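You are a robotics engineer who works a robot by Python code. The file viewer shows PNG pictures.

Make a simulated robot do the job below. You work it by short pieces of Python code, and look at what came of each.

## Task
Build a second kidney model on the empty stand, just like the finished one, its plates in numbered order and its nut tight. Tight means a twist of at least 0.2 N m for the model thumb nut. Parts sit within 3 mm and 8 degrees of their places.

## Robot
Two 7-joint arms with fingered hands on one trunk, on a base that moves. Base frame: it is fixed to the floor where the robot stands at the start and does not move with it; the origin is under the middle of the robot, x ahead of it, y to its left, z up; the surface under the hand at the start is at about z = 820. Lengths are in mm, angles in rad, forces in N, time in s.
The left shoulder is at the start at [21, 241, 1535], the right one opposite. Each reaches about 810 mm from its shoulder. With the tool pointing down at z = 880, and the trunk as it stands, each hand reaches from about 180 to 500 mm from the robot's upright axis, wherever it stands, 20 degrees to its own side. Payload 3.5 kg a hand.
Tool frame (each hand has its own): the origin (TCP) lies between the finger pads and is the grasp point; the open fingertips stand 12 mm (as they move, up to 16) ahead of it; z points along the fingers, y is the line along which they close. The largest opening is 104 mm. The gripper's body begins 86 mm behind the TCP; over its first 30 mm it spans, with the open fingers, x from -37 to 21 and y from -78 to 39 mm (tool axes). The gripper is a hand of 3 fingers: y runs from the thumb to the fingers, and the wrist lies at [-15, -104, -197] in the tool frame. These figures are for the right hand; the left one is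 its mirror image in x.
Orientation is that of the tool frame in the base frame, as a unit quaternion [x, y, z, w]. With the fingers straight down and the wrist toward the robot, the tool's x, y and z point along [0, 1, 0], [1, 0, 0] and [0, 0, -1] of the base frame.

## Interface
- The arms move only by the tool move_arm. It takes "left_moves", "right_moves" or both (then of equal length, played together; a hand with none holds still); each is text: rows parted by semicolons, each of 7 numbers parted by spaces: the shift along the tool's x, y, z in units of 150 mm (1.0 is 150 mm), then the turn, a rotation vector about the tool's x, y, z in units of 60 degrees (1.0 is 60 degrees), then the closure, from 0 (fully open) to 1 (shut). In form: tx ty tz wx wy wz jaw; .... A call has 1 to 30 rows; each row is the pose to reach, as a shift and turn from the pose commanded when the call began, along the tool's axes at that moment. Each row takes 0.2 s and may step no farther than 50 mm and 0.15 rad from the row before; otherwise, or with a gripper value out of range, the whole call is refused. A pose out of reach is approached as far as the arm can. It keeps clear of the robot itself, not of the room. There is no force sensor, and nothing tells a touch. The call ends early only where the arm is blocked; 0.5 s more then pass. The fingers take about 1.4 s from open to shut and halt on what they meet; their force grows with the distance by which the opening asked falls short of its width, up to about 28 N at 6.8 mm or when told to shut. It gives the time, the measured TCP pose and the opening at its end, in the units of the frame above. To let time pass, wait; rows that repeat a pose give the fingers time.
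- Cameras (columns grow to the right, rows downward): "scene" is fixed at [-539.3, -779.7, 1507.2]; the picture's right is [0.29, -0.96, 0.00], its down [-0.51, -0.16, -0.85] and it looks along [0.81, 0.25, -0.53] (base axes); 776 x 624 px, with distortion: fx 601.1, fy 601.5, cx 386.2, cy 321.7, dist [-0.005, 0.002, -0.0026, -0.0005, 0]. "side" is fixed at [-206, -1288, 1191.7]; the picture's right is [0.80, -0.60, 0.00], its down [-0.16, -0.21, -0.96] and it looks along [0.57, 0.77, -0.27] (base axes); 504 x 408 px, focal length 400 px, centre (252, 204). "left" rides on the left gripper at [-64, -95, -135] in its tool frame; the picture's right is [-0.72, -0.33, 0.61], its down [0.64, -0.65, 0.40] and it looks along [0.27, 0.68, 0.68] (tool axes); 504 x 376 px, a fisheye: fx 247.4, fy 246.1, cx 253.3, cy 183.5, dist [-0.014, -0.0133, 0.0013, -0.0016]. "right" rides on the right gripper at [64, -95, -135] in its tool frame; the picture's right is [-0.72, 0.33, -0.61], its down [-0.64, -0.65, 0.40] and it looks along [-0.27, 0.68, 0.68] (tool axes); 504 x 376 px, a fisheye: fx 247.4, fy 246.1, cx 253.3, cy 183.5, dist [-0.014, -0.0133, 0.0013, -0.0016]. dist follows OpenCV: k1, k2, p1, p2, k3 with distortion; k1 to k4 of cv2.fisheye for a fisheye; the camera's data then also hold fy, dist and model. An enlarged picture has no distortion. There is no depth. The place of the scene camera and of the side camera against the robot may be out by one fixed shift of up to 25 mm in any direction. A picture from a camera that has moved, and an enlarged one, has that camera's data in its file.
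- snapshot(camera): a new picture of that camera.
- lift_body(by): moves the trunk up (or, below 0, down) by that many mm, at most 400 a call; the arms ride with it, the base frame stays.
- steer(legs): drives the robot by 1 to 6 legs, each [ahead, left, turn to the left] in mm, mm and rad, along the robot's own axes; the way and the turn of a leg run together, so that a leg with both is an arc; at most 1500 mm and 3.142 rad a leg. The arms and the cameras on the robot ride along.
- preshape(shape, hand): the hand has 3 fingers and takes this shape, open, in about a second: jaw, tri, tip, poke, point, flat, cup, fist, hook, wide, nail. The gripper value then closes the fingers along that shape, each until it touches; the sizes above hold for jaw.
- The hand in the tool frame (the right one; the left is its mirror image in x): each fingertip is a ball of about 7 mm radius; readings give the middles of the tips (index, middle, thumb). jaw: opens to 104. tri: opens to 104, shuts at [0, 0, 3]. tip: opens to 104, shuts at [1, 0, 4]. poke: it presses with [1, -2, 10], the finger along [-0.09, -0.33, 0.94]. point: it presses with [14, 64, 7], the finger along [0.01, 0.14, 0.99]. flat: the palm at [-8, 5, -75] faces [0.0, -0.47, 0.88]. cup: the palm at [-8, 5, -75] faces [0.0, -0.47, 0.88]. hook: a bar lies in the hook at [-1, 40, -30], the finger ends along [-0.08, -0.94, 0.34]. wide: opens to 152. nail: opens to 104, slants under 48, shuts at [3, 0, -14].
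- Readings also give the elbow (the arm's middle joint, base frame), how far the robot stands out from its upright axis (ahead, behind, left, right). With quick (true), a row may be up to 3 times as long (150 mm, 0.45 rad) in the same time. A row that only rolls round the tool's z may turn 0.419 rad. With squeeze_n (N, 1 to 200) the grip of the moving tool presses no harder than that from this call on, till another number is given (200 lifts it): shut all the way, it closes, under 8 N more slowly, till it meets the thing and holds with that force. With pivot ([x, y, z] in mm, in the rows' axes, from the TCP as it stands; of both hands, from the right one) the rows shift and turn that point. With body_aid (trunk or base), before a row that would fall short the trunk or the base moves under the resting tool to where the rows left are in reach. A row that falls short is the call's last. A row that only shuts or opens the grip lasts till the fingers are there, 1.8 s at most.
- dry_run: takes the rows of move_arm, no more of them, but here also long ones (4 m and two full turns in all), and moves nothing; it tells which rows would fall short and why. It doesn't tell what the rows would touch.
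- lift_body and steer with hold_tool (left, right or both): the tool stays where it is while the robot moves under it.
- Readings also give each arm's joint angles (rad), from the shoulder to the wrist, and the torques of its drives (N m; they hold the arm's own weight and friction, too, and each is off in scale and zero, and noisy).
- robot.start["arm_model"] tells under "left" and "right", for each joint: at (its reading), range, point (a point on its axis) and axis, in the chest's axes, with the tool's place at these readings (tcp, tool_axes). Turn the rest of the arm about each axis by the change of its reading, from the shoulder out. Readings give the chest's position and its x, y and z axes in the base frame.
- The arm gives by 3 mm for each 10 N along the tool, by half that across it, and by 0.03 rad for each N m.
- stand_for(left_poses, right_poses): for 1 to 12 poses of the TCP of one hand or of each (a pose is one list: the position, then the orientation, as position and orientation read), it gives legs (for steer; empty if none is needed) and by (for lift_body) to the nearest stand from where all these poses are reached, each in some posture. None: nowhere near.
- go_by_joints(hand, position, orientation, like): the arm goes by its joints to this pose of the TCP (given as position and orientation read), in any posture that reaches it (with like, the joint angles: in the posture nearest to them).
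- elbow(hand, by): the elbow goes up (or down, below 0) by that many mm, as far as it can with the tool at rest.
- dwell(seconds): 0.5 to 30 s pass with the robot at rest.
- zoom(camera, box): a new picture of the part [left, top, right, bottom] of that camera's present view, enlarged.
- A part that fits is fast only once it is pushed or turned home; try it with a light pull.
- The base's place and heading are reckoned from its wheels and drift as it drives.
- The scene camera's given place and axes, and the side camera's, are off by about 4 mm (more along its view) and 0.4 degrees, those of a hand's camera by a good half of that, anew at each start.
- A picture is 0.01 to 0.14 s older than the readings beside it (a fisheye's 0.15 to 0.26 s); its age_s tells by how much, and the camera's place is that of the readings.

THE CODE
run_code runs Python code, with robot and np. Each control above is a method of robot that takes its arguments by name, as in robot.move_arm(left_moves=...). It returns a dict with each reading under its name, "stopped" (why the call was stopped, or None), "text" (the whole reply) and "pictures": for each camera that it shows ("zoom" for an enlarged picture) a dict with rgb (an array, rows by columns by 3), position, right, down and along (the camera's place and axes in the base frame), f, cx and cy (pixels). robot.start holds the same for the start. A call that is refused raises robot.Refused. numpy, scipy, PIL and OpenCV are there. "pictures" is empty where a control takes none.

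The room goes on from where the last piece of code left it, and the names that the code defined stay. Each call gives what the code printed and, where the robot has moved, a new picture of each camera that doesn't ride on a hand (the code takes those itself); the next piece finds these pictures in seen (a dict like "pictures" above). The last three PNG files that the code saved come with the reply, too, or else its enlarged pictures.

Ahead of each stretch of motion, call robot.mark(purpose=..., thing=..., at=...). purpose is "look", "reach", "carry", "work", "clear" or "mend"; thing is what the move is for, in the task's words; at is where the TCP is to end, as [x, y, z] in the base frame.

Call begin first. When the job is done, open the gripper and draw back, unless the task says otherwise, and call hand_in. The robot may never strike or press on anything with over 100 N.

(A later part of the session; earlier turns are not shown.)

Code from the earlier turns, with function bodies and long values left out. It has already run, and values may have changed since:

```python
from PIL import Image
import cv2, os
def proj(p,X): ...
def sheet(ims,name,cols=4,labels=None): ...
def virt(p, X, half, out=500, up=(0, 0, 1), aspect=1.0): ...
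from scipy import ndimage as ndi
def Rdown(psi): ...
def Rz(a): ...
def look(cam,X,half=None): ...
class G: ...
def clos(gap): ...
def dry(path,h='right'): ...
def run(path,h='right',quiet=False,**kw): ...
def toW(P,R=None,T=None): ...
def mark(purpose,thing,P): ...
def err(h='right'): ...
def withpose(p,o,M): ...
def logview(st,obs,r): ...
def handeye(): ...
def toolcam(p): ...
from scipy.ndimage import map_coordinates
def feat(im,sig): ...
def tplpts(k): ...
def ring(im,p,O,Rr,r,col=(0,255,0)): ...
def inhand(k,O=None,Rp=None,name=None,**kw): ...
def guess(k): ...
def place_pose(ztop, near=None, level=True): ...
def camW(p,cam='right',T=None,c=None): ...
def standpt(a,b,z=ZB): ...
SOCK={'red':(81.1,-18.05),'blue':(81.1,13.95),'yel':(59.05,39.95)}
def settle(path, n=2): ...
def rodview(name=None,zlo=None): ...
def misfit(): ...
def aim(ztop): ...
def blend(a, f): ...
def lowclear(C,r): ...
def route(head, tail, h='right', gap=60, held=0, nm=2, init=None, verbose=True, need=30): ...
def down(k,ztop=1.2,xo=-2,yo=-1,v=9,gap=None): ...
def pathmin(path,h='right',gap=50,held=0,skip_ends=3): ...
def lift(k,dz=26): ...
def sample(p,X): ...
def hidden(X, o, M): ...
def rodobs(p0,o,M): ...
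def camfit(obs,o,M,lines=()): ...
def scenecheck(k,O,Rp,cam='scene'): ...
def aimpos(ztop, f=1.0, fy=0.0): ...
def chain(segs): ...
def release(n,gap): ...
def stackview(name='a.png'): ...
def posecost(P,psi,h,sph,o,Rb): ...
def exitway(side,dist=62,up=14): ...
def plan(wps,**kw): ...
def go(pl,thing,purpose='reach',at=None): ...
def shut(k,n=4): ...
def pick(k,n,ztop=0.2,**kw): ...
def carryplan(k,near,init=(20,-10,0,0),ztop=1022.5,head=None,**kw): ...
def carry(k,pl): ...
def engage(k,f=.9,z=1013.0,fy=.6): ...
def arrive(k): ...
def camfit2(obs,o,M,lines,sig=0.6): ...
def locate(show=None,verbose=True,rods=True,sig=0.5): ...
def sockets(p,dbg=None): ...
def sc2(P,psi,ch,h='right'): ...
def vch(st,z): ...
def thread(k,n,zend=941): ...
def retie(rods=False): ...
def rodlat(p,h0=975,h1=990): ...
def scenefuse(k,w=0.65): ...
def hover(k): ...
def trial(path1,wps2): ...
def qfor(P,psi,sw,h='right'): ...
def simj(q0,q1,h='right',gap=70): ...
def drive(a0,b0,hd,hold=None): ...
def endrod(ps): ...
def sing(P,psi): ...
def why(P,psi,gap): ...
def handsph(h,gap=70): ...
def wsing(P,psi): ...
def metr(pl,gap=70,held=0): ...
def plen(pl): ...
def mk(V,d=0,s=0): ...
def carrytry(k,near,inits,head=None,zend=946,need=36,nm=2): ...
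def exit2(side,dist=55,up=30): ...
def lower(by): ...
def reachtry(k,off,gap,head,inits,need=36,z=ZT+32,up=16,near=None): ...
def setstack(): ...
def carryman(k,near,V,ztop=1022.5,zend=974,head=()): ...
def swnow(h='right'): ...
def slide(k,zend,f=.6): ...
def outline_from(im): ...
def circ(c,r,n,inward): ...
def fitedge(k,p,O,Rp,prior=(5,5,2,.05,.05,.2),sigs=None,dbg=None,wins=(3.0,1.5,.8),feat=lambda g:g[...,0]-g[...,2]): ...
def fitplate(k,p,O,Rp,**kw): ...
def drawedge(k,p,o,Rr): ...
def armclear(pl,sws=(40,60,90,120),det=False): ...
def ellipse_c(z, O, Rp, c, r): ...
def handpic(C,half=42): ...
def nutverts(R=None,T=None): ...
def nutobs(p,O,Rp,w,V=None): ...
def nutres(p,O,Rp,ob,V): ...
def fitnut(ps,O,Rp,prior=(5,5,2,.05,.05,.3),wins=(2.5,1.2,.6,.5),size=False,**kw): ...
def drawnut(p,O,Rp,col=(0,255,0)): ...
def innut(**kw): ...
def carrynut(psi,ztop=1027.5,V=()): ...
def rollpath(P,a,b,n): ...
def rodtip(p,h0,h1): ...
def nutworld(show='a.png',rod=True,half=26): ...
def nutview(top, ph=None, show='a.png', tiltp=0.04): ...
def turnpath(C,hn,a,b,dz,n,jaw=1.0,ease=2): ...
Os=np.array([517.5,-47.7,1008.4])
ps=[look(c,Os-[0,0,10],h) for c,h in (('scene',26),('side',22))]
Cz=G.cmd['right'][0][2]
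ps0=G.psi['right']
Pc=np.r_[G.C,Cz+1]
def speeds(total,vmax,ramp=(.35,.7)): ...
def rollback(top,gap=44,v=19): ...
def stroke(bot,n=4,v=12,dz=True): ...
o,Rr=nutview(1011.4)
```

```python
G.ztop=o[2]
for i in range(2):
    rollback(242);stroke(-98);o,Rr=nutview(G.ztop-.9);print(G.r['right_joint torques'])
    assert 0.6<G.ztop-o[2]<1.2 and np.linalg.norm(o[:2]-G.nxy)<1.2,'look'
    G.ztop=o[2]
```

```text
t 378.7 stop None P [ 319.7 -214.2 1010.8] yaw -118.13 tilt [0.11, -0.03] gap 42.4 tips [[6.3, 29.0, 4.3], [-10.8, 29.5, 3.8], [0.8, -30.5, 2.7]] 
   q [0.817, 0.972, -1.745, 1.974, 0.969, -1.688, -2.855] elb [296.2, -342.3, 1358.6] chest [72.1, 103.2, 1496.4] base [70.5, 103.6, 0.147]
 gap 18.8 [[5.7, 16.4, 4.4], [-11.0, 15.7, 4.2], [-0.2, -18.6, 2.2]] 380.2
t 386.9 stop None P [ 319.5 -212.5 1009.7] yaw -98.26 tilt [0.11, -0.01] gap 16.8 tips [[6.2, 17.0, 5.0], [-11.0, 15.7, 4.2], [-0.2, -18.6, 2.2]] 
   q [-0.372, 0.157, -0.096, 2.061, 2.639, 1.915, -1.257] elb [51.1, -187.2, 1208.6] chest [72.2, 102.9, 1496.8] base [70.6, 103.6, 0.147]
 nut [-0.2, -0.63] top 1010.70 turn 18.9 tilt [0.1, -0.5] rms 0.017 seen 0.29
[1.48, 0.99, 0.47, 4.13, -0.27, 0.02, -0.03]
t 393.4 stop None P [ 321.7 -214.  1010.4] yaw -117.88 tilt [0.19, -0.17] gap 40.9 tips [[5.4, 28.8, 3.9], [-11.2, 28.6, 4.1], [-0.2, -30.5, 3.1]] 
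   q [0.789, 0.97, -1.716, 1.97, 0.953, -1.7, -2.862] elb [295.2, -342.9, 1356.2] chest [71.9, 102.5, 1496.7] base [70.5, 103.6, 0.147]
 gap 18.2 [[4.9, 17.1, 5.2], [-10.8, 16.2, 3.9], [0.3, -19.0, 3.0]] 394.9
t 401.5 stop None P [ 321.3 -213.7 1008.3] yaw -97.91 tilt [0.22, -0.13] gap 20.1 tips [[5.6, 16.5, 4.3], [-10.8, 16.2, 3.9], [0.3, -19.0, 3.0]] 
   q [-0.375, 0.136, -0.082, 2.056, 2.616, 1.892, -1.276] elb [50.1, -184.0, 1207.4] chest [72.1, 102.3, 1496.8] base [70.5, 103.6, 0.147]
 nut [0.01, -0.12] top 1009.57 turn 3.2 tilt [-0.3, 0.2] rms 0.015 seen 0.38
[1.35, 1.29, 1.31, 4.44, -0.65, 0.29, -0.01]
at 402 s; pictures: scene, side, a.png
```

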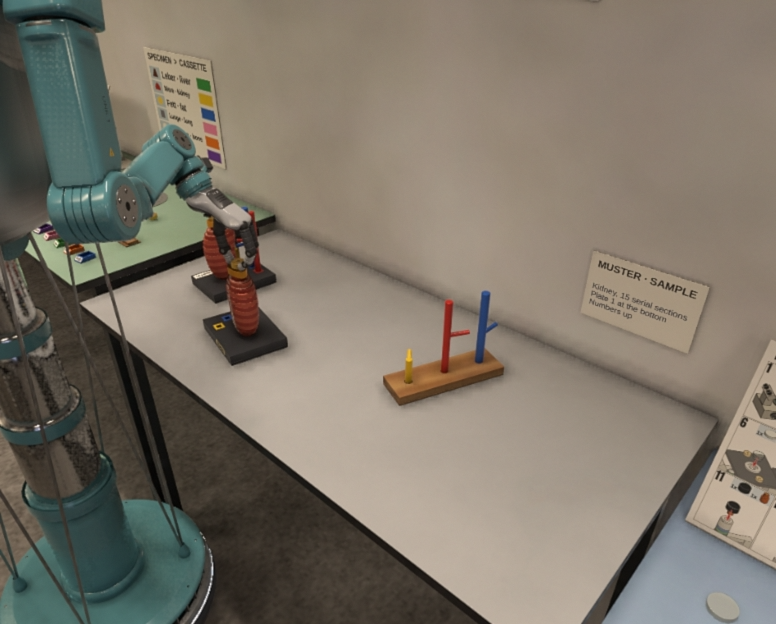

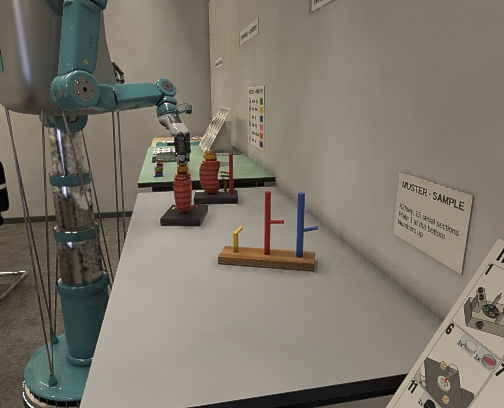

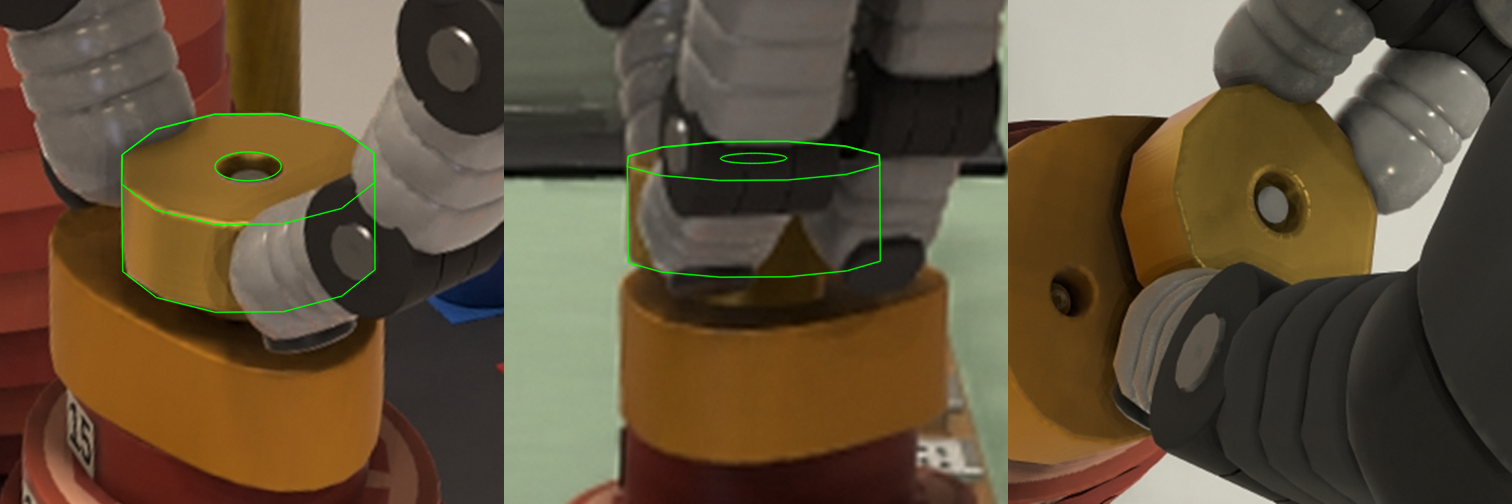

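```python
G.dz=-0.5
def standpose(verbose=True):
    p=look('scene',standpt(72,8),40);so=sockets(p)
    if verbose: print(' sockets',{n:(np.array(v[:2])-SOCK[n]).round(2).tolist() for n,v in so.items()})
    return so
standpose()
rollback(242);o,Rr=nutview(G.ztop,3,show=None);stroke(-98);o,Rr=nutview(G.ztop-.9);print(G.r['right_joint torques']);standpose()
```

```text
sockets {'yel': [0.14, -0.33]}
t 408.1 stop None P [ 321.  -213.3 1010. ] yaw -118.02 tilt [0.08, -0.14] gap 42.3 tips [[5.7, 29.1, 3.9], [-11.1, 29.3, 4.1], [-0.1, -30.7, 2.8]] 
   q [0.806, 0.967, -1.735, 1.969, 0.963, -1.695, -2.859] elb [296.5, -341.6, 1357.7] chest [72.2, 103.2, 1495.3] base [70.5, 103.6, 0.147]
 nut [0.33, -0.1] top 1009.44 turn 7.5 tilt [-0.3, -0.1] rms 0.006 seen 0.30
 gap 18.0 [[6.1, 16.5, 3.9], [-11.0, 15.2, 3.8], [0.0, -19.2, 2.8]] 409.6
t 416.4 stop None P [ 319.3 -211.8 1009.1] yaw -98.38 tilt [0.14, 0.33] gap 15.8 tips [[6.5, 17.0, 4.5], [-10.5, 14.1, 3.5], [0.0, -19.2, 2.8]] 
   q [-0.37, 0.168, -0.098, 2.058, 2.656, 1.916, -1.246] elb [52.3, -193.1, 1207.3] chest [72.5, 103.0, 1497.0] base [70.4, 103.6, 0.146]
 nut [-0.06, -0.11] top 1008.81 turn 3.3 tilt [-0.3, 0.6] rms 0.016 seen 0.28
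[0.86, 0.2, 0.38, 4.06, -0.02, 0.69, -0.1]
 sockets {'yel': [0.13, -0.31]}
at 416 s; pictures: scene, side, a.png
```

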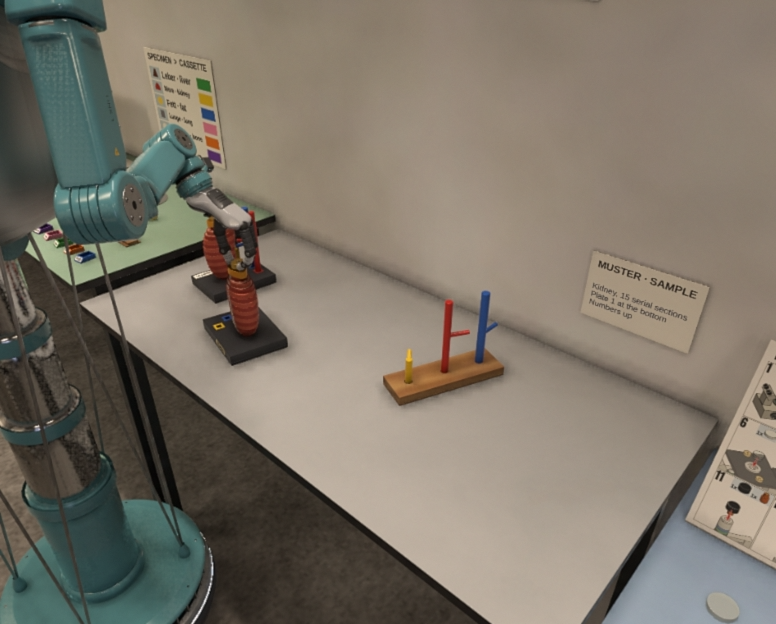

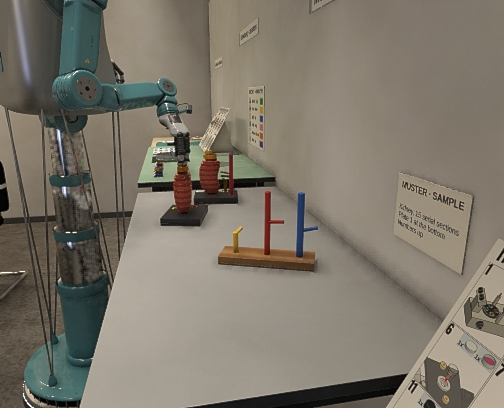

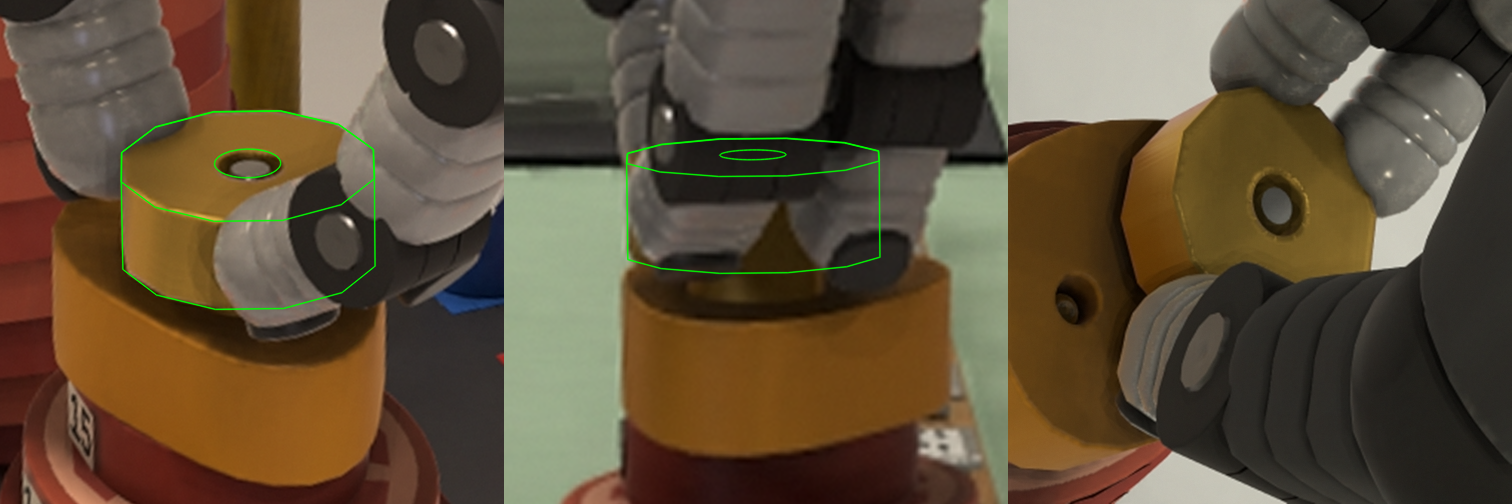

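```python
G.ztop=1008.7
rollback(-8,v=17)
_nutobs=nutobs
def nutangle_hand(show=False):
    global nutobs
    z=handpic(np.array([-1,-1,4.]),36);Pw,Rw=toW(*G.cmd['right']);O=Rw.T@(np.r_[G.nxy,G.ztop]-Pw);best=None
    nutobs=lambda *a:[o for o in _nutobs(*a) if o[0]<12 and o[1]<12]
    try:
        for a in (0,7.5,15,22.5):
            r=fitnut(z,O,Rw.T@Rz(np.radians(a)),prior=(3,3,.7,.003,.003,.3),wins=(2.5,1.2,.6,.4))
            if best is None or r[3]>best[3]: best=r
    finally: nutobs=_nutobs
    o,Rr,e,fr=best;Wd=Rw@Rr;ang=np.degrees(np.arctan2(Wd[1,0],Wd[0,0]))%30
    print(' hand: nut at',o.round(2).tolist(),'angle %.1f'%ang,'rms %.3f seen %.2f'%(e,fr));return ang,drawnut(z,o,Rr),z
def tightview():
    a,im,z=nutangle_hand();o,Rr=nutview(G.ztop,a,show=None,tiltp=.005);standpose()
    X=standpt(20,0,850);sheet(G.nims+[im,virt(look('scene',X,70),X,100,out=504)['rgb']],'a.png',2);print(' torques',G.r['right_joint torques'],'tips',G.r['right_fingertips']);return a,z
a0,z0=tightview()
```

```text
t 419.6 stop None P [ 319.2 -214.1 1007.9] yaw -7.86 tilt [0.39, -0.27] gap 43.0 tips [[6.0, 28.9, 4.5], [-11.4, 29.2, 3.6], [0.0, -30.3, 3.6]] 
   q [-0.805, 0.953, -0.253, 2.199, 2.82, 0.878, -1.705] elb [54.6, -390.5, 1351.9] chest [72.9, 103.5, 1497.1] base [70.5, 103.7, 0.147]
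 hand: nut at [0.03, -0.81, -0.72] angle 13.2 rms 0.003 seen 0.49
 nut [0.12, -0.38] top 1008.88 turn 9.4 tilt [-0.2, -0.4] rms 0.013 seen 0.81
 sockets {'red': [-21.83, 57.58], 'yel': [0.23, -0.37]}
 torques [-0.96, 4.9, 3.12, 3.75, -0.52, -0.04, 0.0] tips [[6.0, 28.9, 4.5], [-11.4, 29.2, 3.6], [0.0, -30.3, 3.6]]
at 420 s; pictures: scene, side, a.png
```

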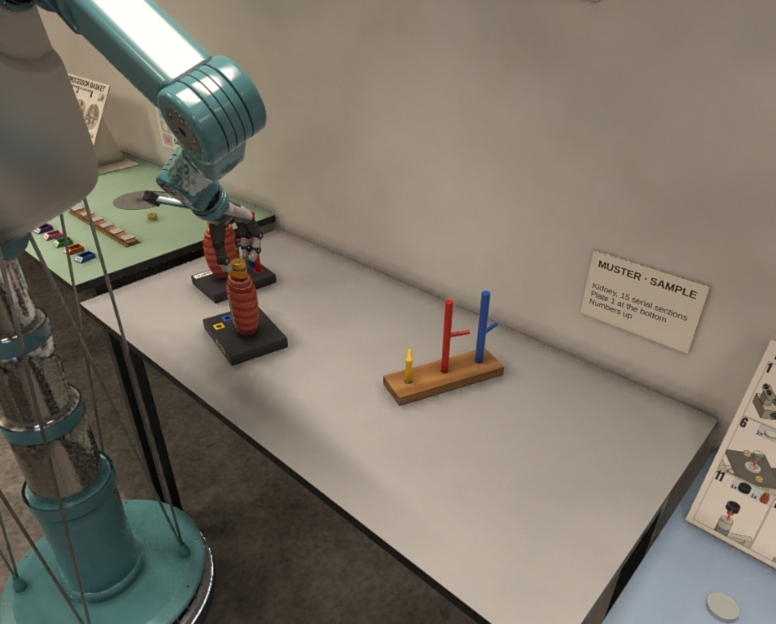

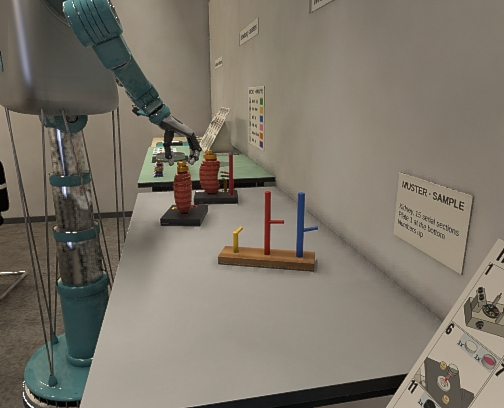

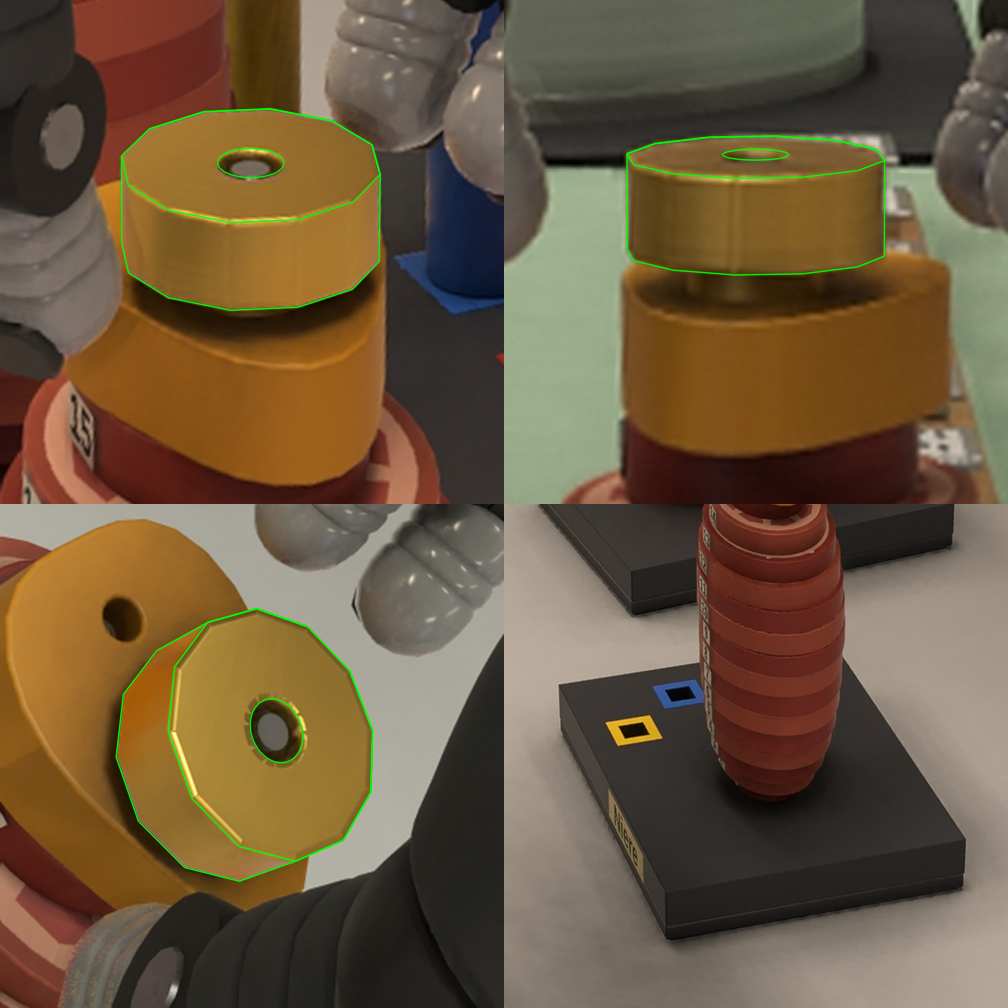

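```python
P0,R0=G.cmd['right'];a=G.psi['right'];mark('work','nut',P0)
r=run([(P0,R0,1.0,a)],squeeze_n=16,quiet=True);print(r['right_finger_gap'],r['right_fingertips'],r['right_joint torques'])
def twist(d,n):
    P0,R0=G.cmd['right'];a=G.psi['right'];run([(P0,Rdown(a-d*x),1.0,a-d*x) for x in np.r_[np.linspace(0,1,n+1)[1:],1]])
twist(20,5);a1,z1=tightview()
```

```text
15.4 [[7.8, 16.9, 5.5], [-10.3, 13.4, 4.5], [0.5, -19.2, 2.9]] [-1.17, 4.73, 2.85, 3.66, -0.5, -0.14, 0.0]
t 422.7 stop None P [ 319.6 -213.6 1008.1] yaw -27.64 tilt [0.12, -0.2] gap 14.7 tips [[5.8, 14.2, 4.1], [-10.3, 13.4, 4.5], [-4.6, -18.6, 3.4]] 
   q [-0.731, 0.747, -0.248, 2.222, 2.801, 1.148, -1.642] elb [26.9, -347.1, 1308.6] chest [73.6, 101.4, 1497.4] base [70.6, 103.6, 0.147]
 hand: nut at [-2.13, 0.05, 0.71] angle 8.7 rms 0.025 seen 0.24
 nut [-0.21, -0.56] top 1008.93 turn 3.4 tilt [-0.2, -0.2] rms 0.022 seen 0.44
 sockets {'yel': [0.18, -0.38]}
 torques [-1.65, 4.45, 3.29, 4.68, -0.54, 0.37, 0.02] tips [[5.8, 14.2, 4.1], [-10.3, 13.4, 4.5], [-4.6, -18.6, 3.4]]
at 423 s; pictures: scene, side, a.png
```

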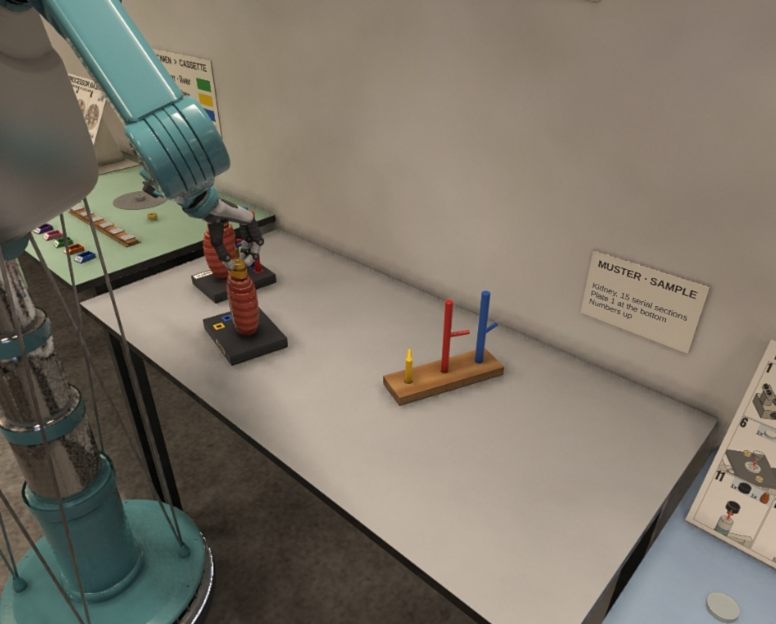

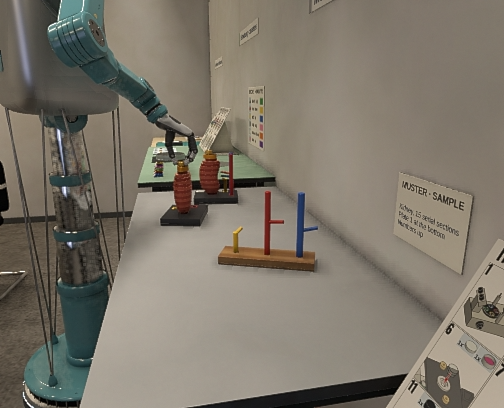

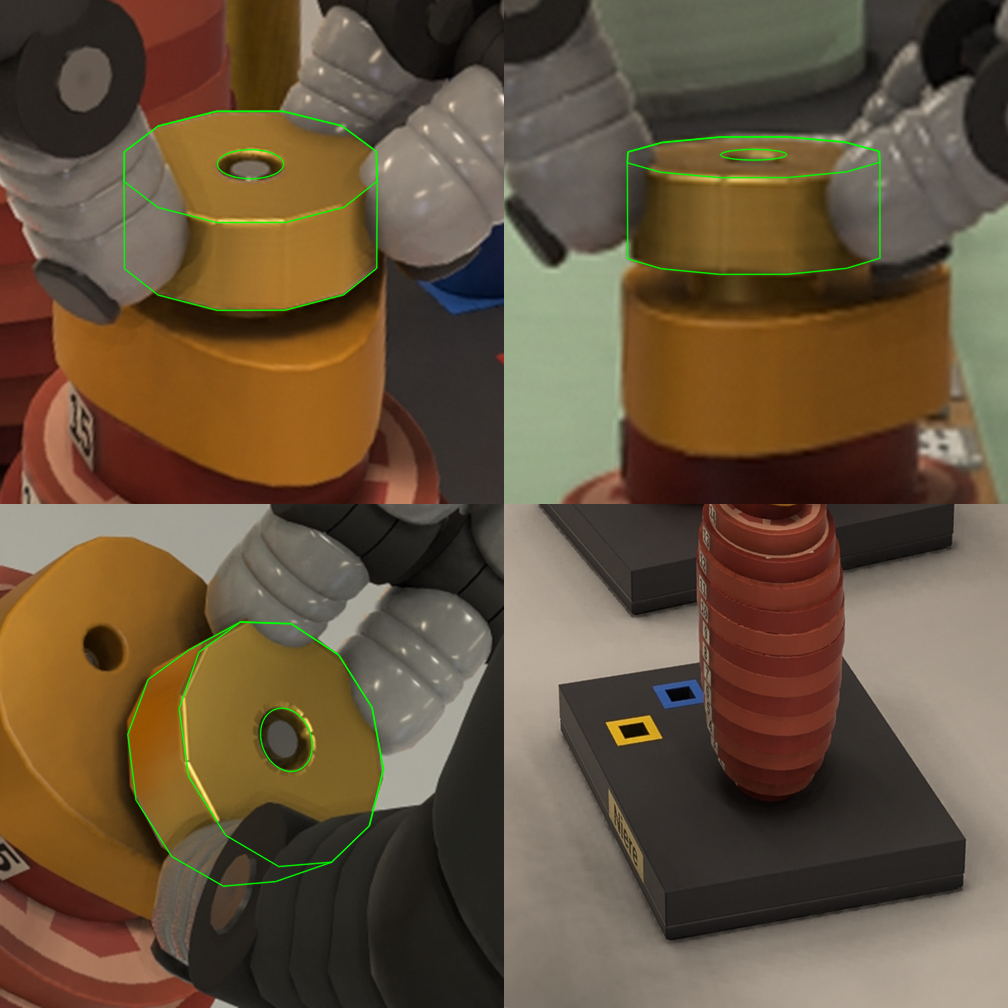

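```python
def nutangle_scene(p=None):
    p=p or look('scene',np.r_[G.nxy,1000],26);g=cv2.GaussianBlur(p['rgb'].astype(np.float32),(0,0),.6);B=g[...,0]+g[...,1]
    v=p['position'][:2]-G.nxy;az=np.arctan2(v[1],v[0]);th=az+np.radians(np.arange(-40,50.1,1.));rr=np.arange(10.5,15.5,.04)
    Xs=np.stack([G.nxy[0]+rr[None]*np.cos(th)[:,None],G.nxy[1]+rr[None]*np.sin(th)[:,None],np.full((len(th),len(rr)),G.ztop)],-1);uv=proj(p,Xs.reshape(-1,3))
    V=map_coordinates(B,[uv[:,1],uv[:,0]],order=3).reshape(len(th),-1);Rg=-ndi.gaussian_filter1d(V,7,axis=1,order=2);r=rr[Rg.argmax(1)];w=Rg.max(1);ok=w>.25*np.median(w);best=None
    for a in np.arange(0,30,.25):
        d=np.radians((np.degrees(th)-a+15)%30-15);m=12.8/np.cos(d);A=np.c_[np.cos(th-az),np.sin(th-az)][ok];y=(r-m)[ok]
        for it in range(3): wt=np.ones(len(y)) if it==0 else 1/(1+(e/.08)**2);c=np.linalg.lstsq(np.c_[A,np.ones(len(y))]*wt[:,None]**.5,y*wt**.5,rcond=None)[0];e=y-np.c_[A,np.ones(len(y))]@c
        s=np.log1p((e/.06)**2).mean()
        if best is None or s<best[0]: best=(s,a)
    return round(best[1],1),round(best[0],2)
G.ztop=1008.85;print('before',nutangle_scene(G.nps[0]))
twist(20,5);a1,z1=tightview();print('after',nutangle_scene(G.nps[0]))
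```

```text
before (1.2, 1.93)
t 424.3 stop None P [ 319.4 -214.2 1008.2] yaw -47.55 tilt [0.3, -0.13] gap 14.7 tips [[5.8, 14.2, 4.1], [-10.3, 13.4, 4.5], [-0.6, -17.2, 2.0]] 
   q [-0.644, 0.557, -0.237, 2.21, 2.758, 1.395, -1.55] elb [17.4, -303.9, 1272.3] chest [73.3, 101.3, 1497.4] base [70.5, 103.6, 0.147]
 hand: nut at [-0.83, -0.61, -0.5] angle 12.8 rms 0.006 seen 0.26
 nut [0.07, -0.55] top 1008.85 turn 10.5 tilt [-0.4, -0.1] rms 0.020 seen 0.46
 sockets {'yel': [0.17, -0.41]}
 torques [-1.58, 3.26, 3.01, 4.9, -0.81, 0.66, 0.11] tips [[5.8, 14.2, 4.1], [-10.3, 13.4, 4.5], [-0.6, -17.2, 2.0]]
after (12.0, 0.71)
at 424 s; pictures: scene, side, a.png
```

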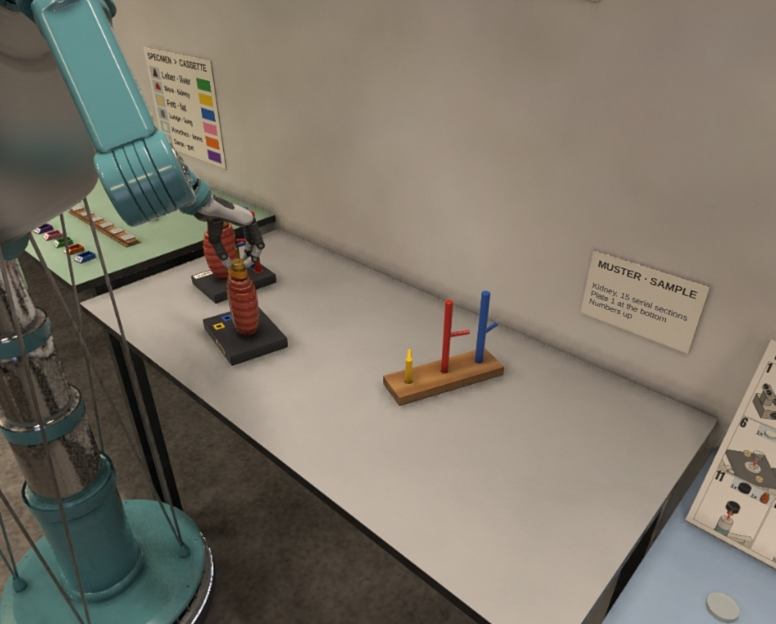

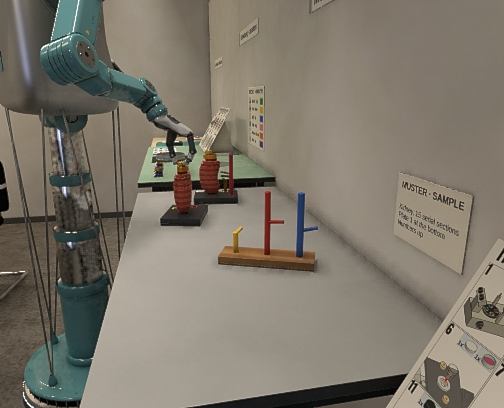

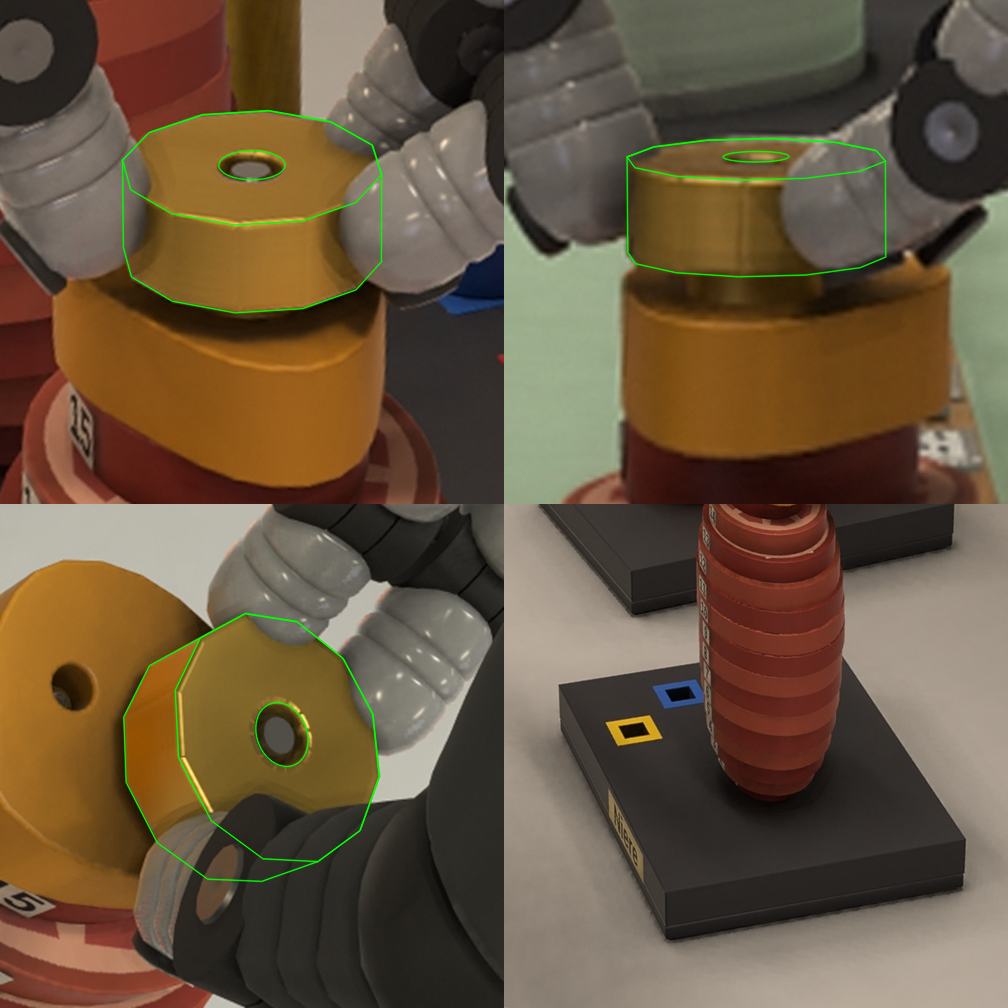

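```python
twist(20,5);a2,z2=tightview();print('after',nutangle_scene(G.nps[0]))
```

```text
t 425.7 stop None P [ 324.6 -211.8 1006.5] yaw -67.40 tilt [0.4, 0.31] gap 14.9 tips [[6.1, 13.2, 3.6], [-11.3, 16.4, 4.4], [2.0, -16.5, 2.5]] 
   q [-0.545, 0.335, -0.173, 2.168, 2.686, 1.6, -1.491] elb [18.0, -246.8, 1239.2] chest [73.7, 102.7, 1497.0] base [70.6, 103.6, 0.147]
 hand: nut at [-0.51, 0.17, 0.65] angle 13.8 rms 0.025 seen 0.10
 nut [0.24, -0.26] top 1008.63 turn 8.1 tilt [-0.0, -0.1] rms 0.016 seen 0.46
 sockets {'yel': [0.13, -0.31]}
 torques [-2.93, 2.42, 2.18, 3.49, -0.44, 1.64, -0.15] tips [[6.1, 13.2, 3.6], [-11.3, 16.4, 4.4], [2.0, -16.5, 2.5]]
after (6.5, 0.99)
at 426 s; pictures: scene, side, a.png
```

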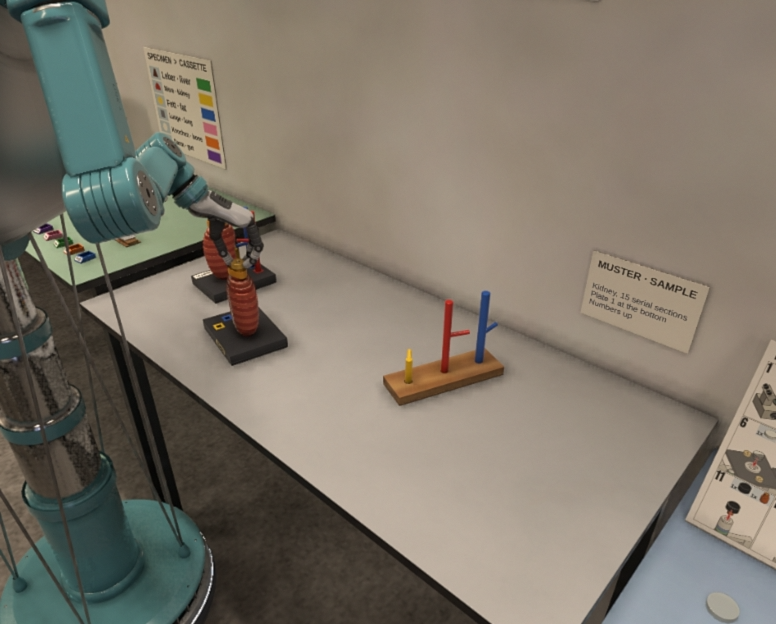

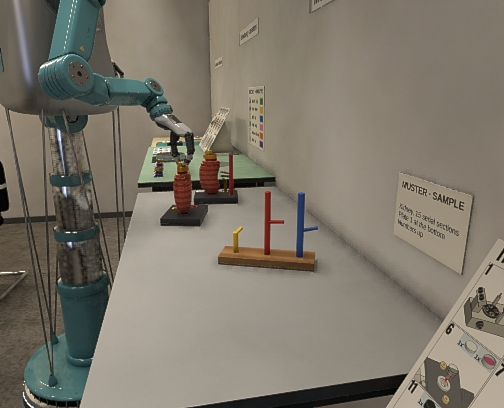

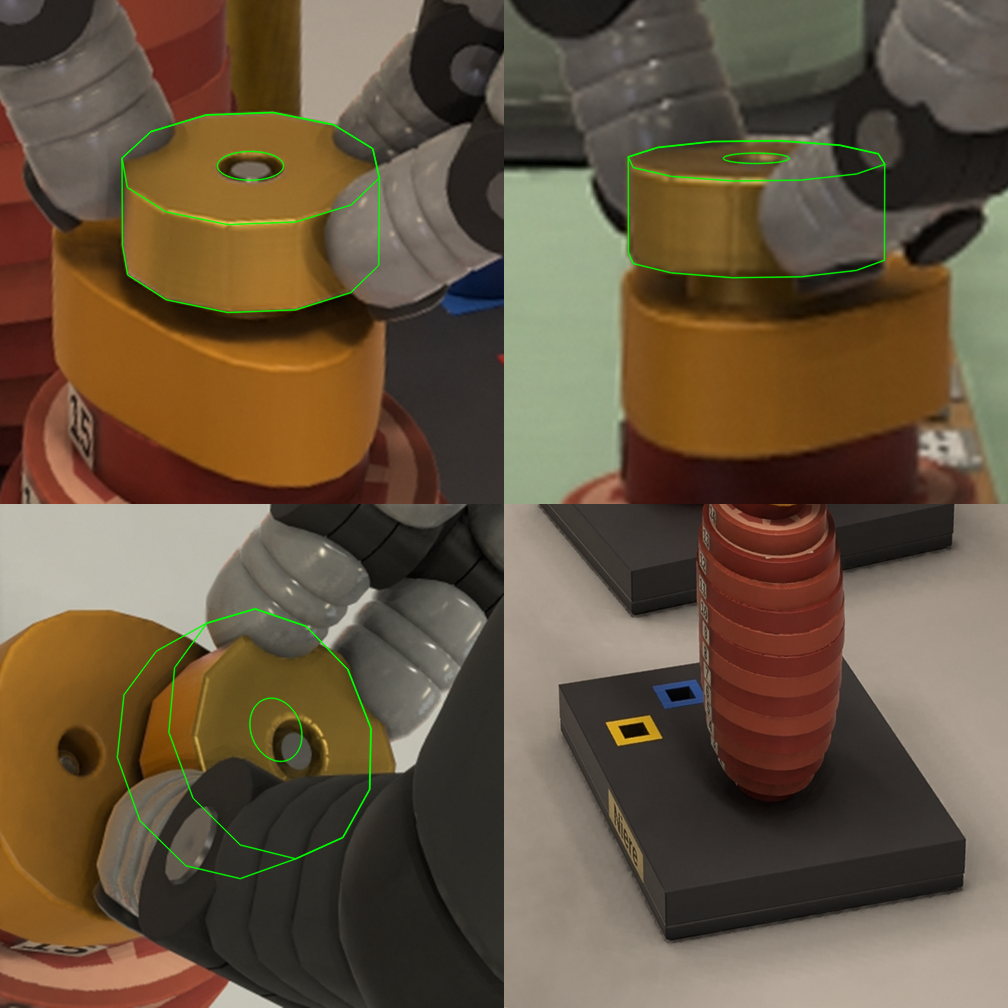

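```python
G.C=np.array([320.1,-212.3]);G.ztop=1008.7;G.dz=-0.8;hn=np.array([-2.0,0,0])
P0,R0=G.cmd['right'];a=G.psi['right'];j=clos(42);Cn=np.r_[G.C,G.ztop+G.dz]
pl=[(P0,R0,j,a)]+[(x[0],x[1],j,x[3]) for x in turnpath(Cn,hn,a,-5,0,9)];pl=settle(pl,1)
assert dry(pl).startswith('every');mark('reach','nut',pl[-1][0]);run(pl);a3,z3=tightview();print(nutangle_scene(G.nps[0]))
```

```text
t 429.2 stop None P [ 319.9 -211.4 1008. ] yaw -4.78 tilt [0.07, -0.25] gap 43.1 tips [[6.7, 28.4, 4.1], [-10.6, 28.2, 3.6], [-0.7, -28.8, 2.7]] 
   q [-0.803, 0.997, -0.271, 2.201, 2.824, 0.848, -1.705] elb [61.6, -394.7, 1356.9] chest [71.8, 101.9, 1495.0] base [70.5, 103.6, 0.147]
 hand: nut at [-2.89, 0.67, -0.49] angle 8.1 rms 0.001 seen 0.43
 nut [0.1, -0.37] top 1008.84 turn 8.3 tilt [-0.2, -0.4] rms 0.014 seen 0.82
 sockets {'red': [-21.84, 57.59], 'yel': [0.19, -0.34]}
 torques [-0.2, 5.61, 2.63, 4.04, -0.48, 0.0, -0.01] tips [[6.7, 28.4, 4.1], [-10.6, 28.2, 3.6], [-0.7, -28.8, 2.7]]
(5.5, 0.67)
at 429 s; pictures: scene, side, a.png
```

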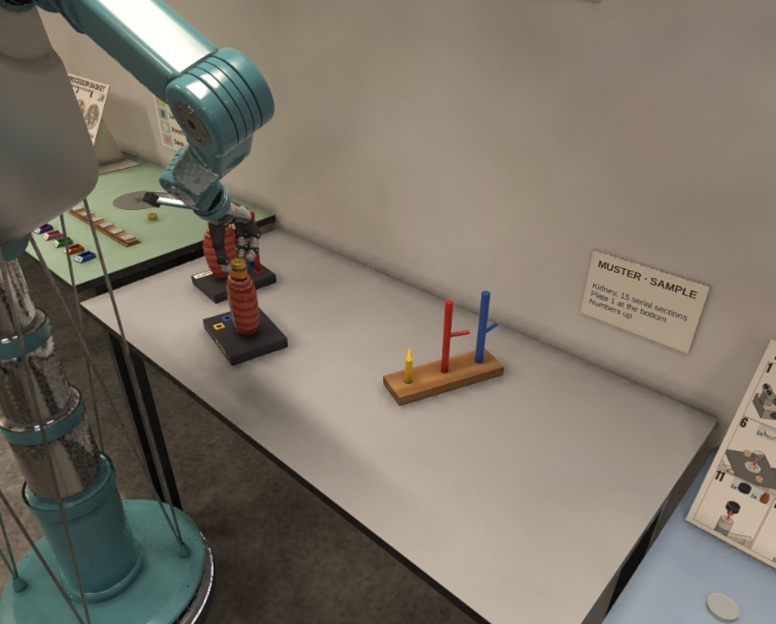

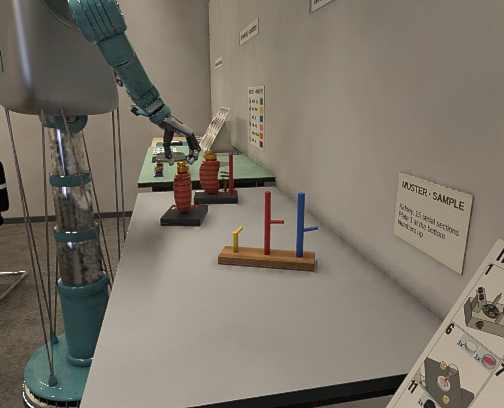

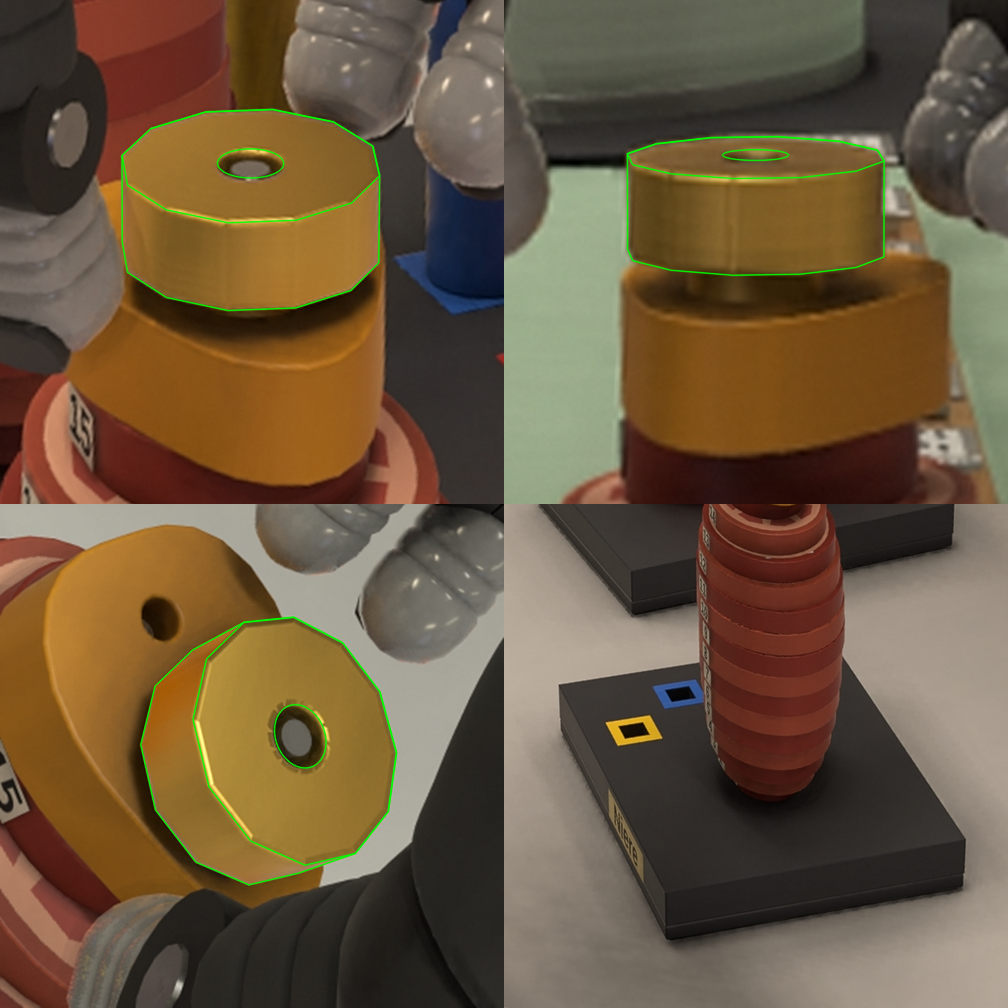

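```python
def topview(z,o,psi,half=15,out=750):
    Rw=Rz(G.T[3])@Rdown(psi);s=2*half/out;uu,vv=np.meshgrid(np.arange(out),np.arange(out));D=np.stack([(uu-out/2)*s,-(vv-out/2)*s,0*uu],-1).reshape(-1,3)
    q=proj(z,o+D@Rw).reshape(out,out,2).astype(np.float32);return cv2.remap(z['rgb'],q[...,0],q[...,1],cv2.INTER_LANCZOS4)
A=topview(z0,np.array([0.03,-0.81,-0.72]),-8,7);B=topview(z3,np.array([-2.89,0.67,-0.49]),-5,7)
def polar(im):
    t=np.radians(np.arange(0,360,.25));r=np.arange(2.8,4.8,.02)*750/14
    return cv2.remap(im,(375+r[:,None]*np.cos(t)).astype(np.float32),(375-r[:,None]*np.sin(t)).astype(np.float32),cv2.INTER_CUBIC)
im=np.zeros((970,1500,3),np.uint8);im[:750]=np.hstack([A,B]);im[755:855,:1440]=polar(A);im[860:960,:1440]=polar(B)
Image.fromarray(np.clip(im*1.25,0,255).astype(np.uint8)).save('a.png')
```

```text
at 429 s; pictures: a.png
```

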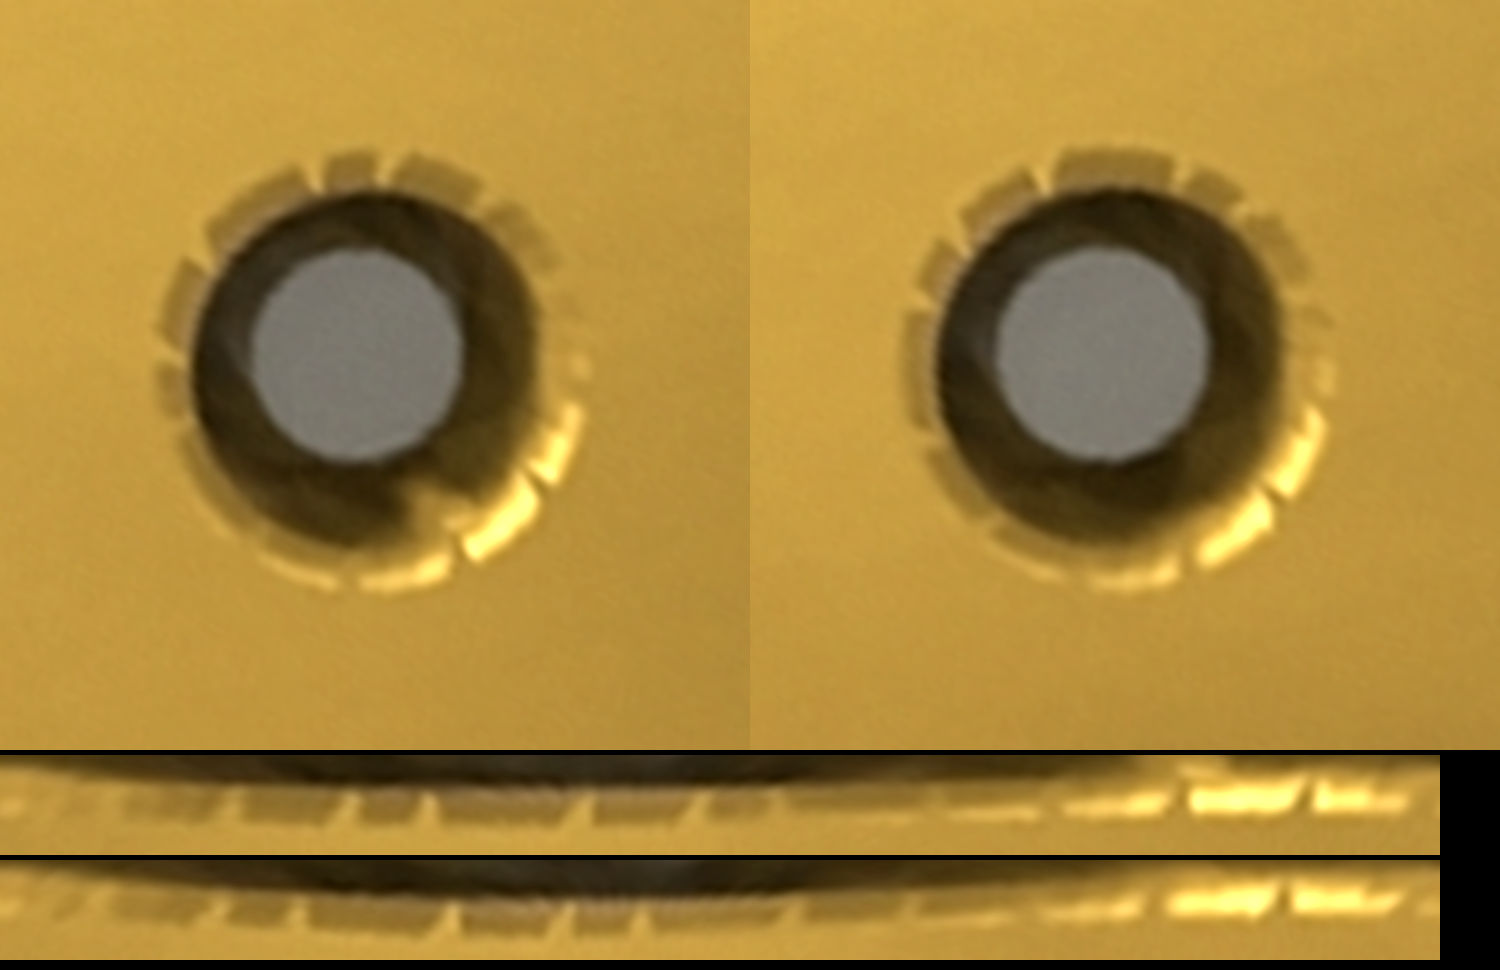

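```python
P0,R0=G.cmd['right'];a=G.psi['right'];P1=P0+R0@np.array([-2.6,0.5,0.2]);mark('work','nut',P1)
r=run([(P1,R0,G.jaw['right'],a),(P1,R0,1.0,a)],squeeze_n=28,quiet=True);print(r['right_finger_gap'],r['right_fingertips'],r['right_joint torques'])
if r['right_finger_gap']>20: r=run([(P1,R0,1.0,a)]*2,quiet=True);print(r['right_finger_gap'],r['right_fingertips'],r['right_joint torques'])
twist(20,6);print(err());a4,z4=tightview();print(nutangle_scene(G.nps[0]))
```

```text
21.6 [[6.0, 19.2, 4.3], [-11.4, 14.4, 4.9], [-0.7, -21.5, 2.7]] [-0.77, 5.5, 2.18, 3.63, -0.1, -0.03, -0.07]
18.2 [[6.6, 14.6, 3.1], [-10.9, 14.1, 3.3], [-0.4, -17.9, 2.0]] [-0.55, 5.4, 3.13, 4.41, -0.5, -0.29, 0.04]
t 433.3 stop None P [ 320.1 -211.7 1007.9] yaw -24.65 tilt [0.25, 0.03] gap 17.7 tips [[5.1, 14.3, 2.9], [-12.0, 15.0, 4.9], [0.5, -16.4, 1.8]] 
   q [-0.733, 0.806, -0.272, 2.222, 2.805, 1.115, -1.621] elb [36.3, -359.2, 1322.4] chest [72.2, 102.7, 1495.8] base [70.6, 103.6, 0.147]
(array([-0.4,  1.2,  0.2]), array([ 0. , -0.3,  0.3]))
 hand: nut at [-2.99, -0.56, 0.28] angle 19.5 rms 0.027 seen 0.19
 nut [-0.08, -0.52] top 1008.82 turn 2.4 tilt [-0.2, -0.1] rms 0.016 seen 0.51
 sockets {'red': [-21.84, 57.58], 'yel': [0.14, -0.38]}
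 torques [-1.51, 4.83, 2.98, 2.82, -0.63, 1.01, 0.01] tips [[5.1, 14.3, 2.9], [-12.0, 15.0, 4.9], [0.5, -16.4, 1.8]]
(1.8, 0.92)
at 433 s; pictures: scene, side, a.png
```

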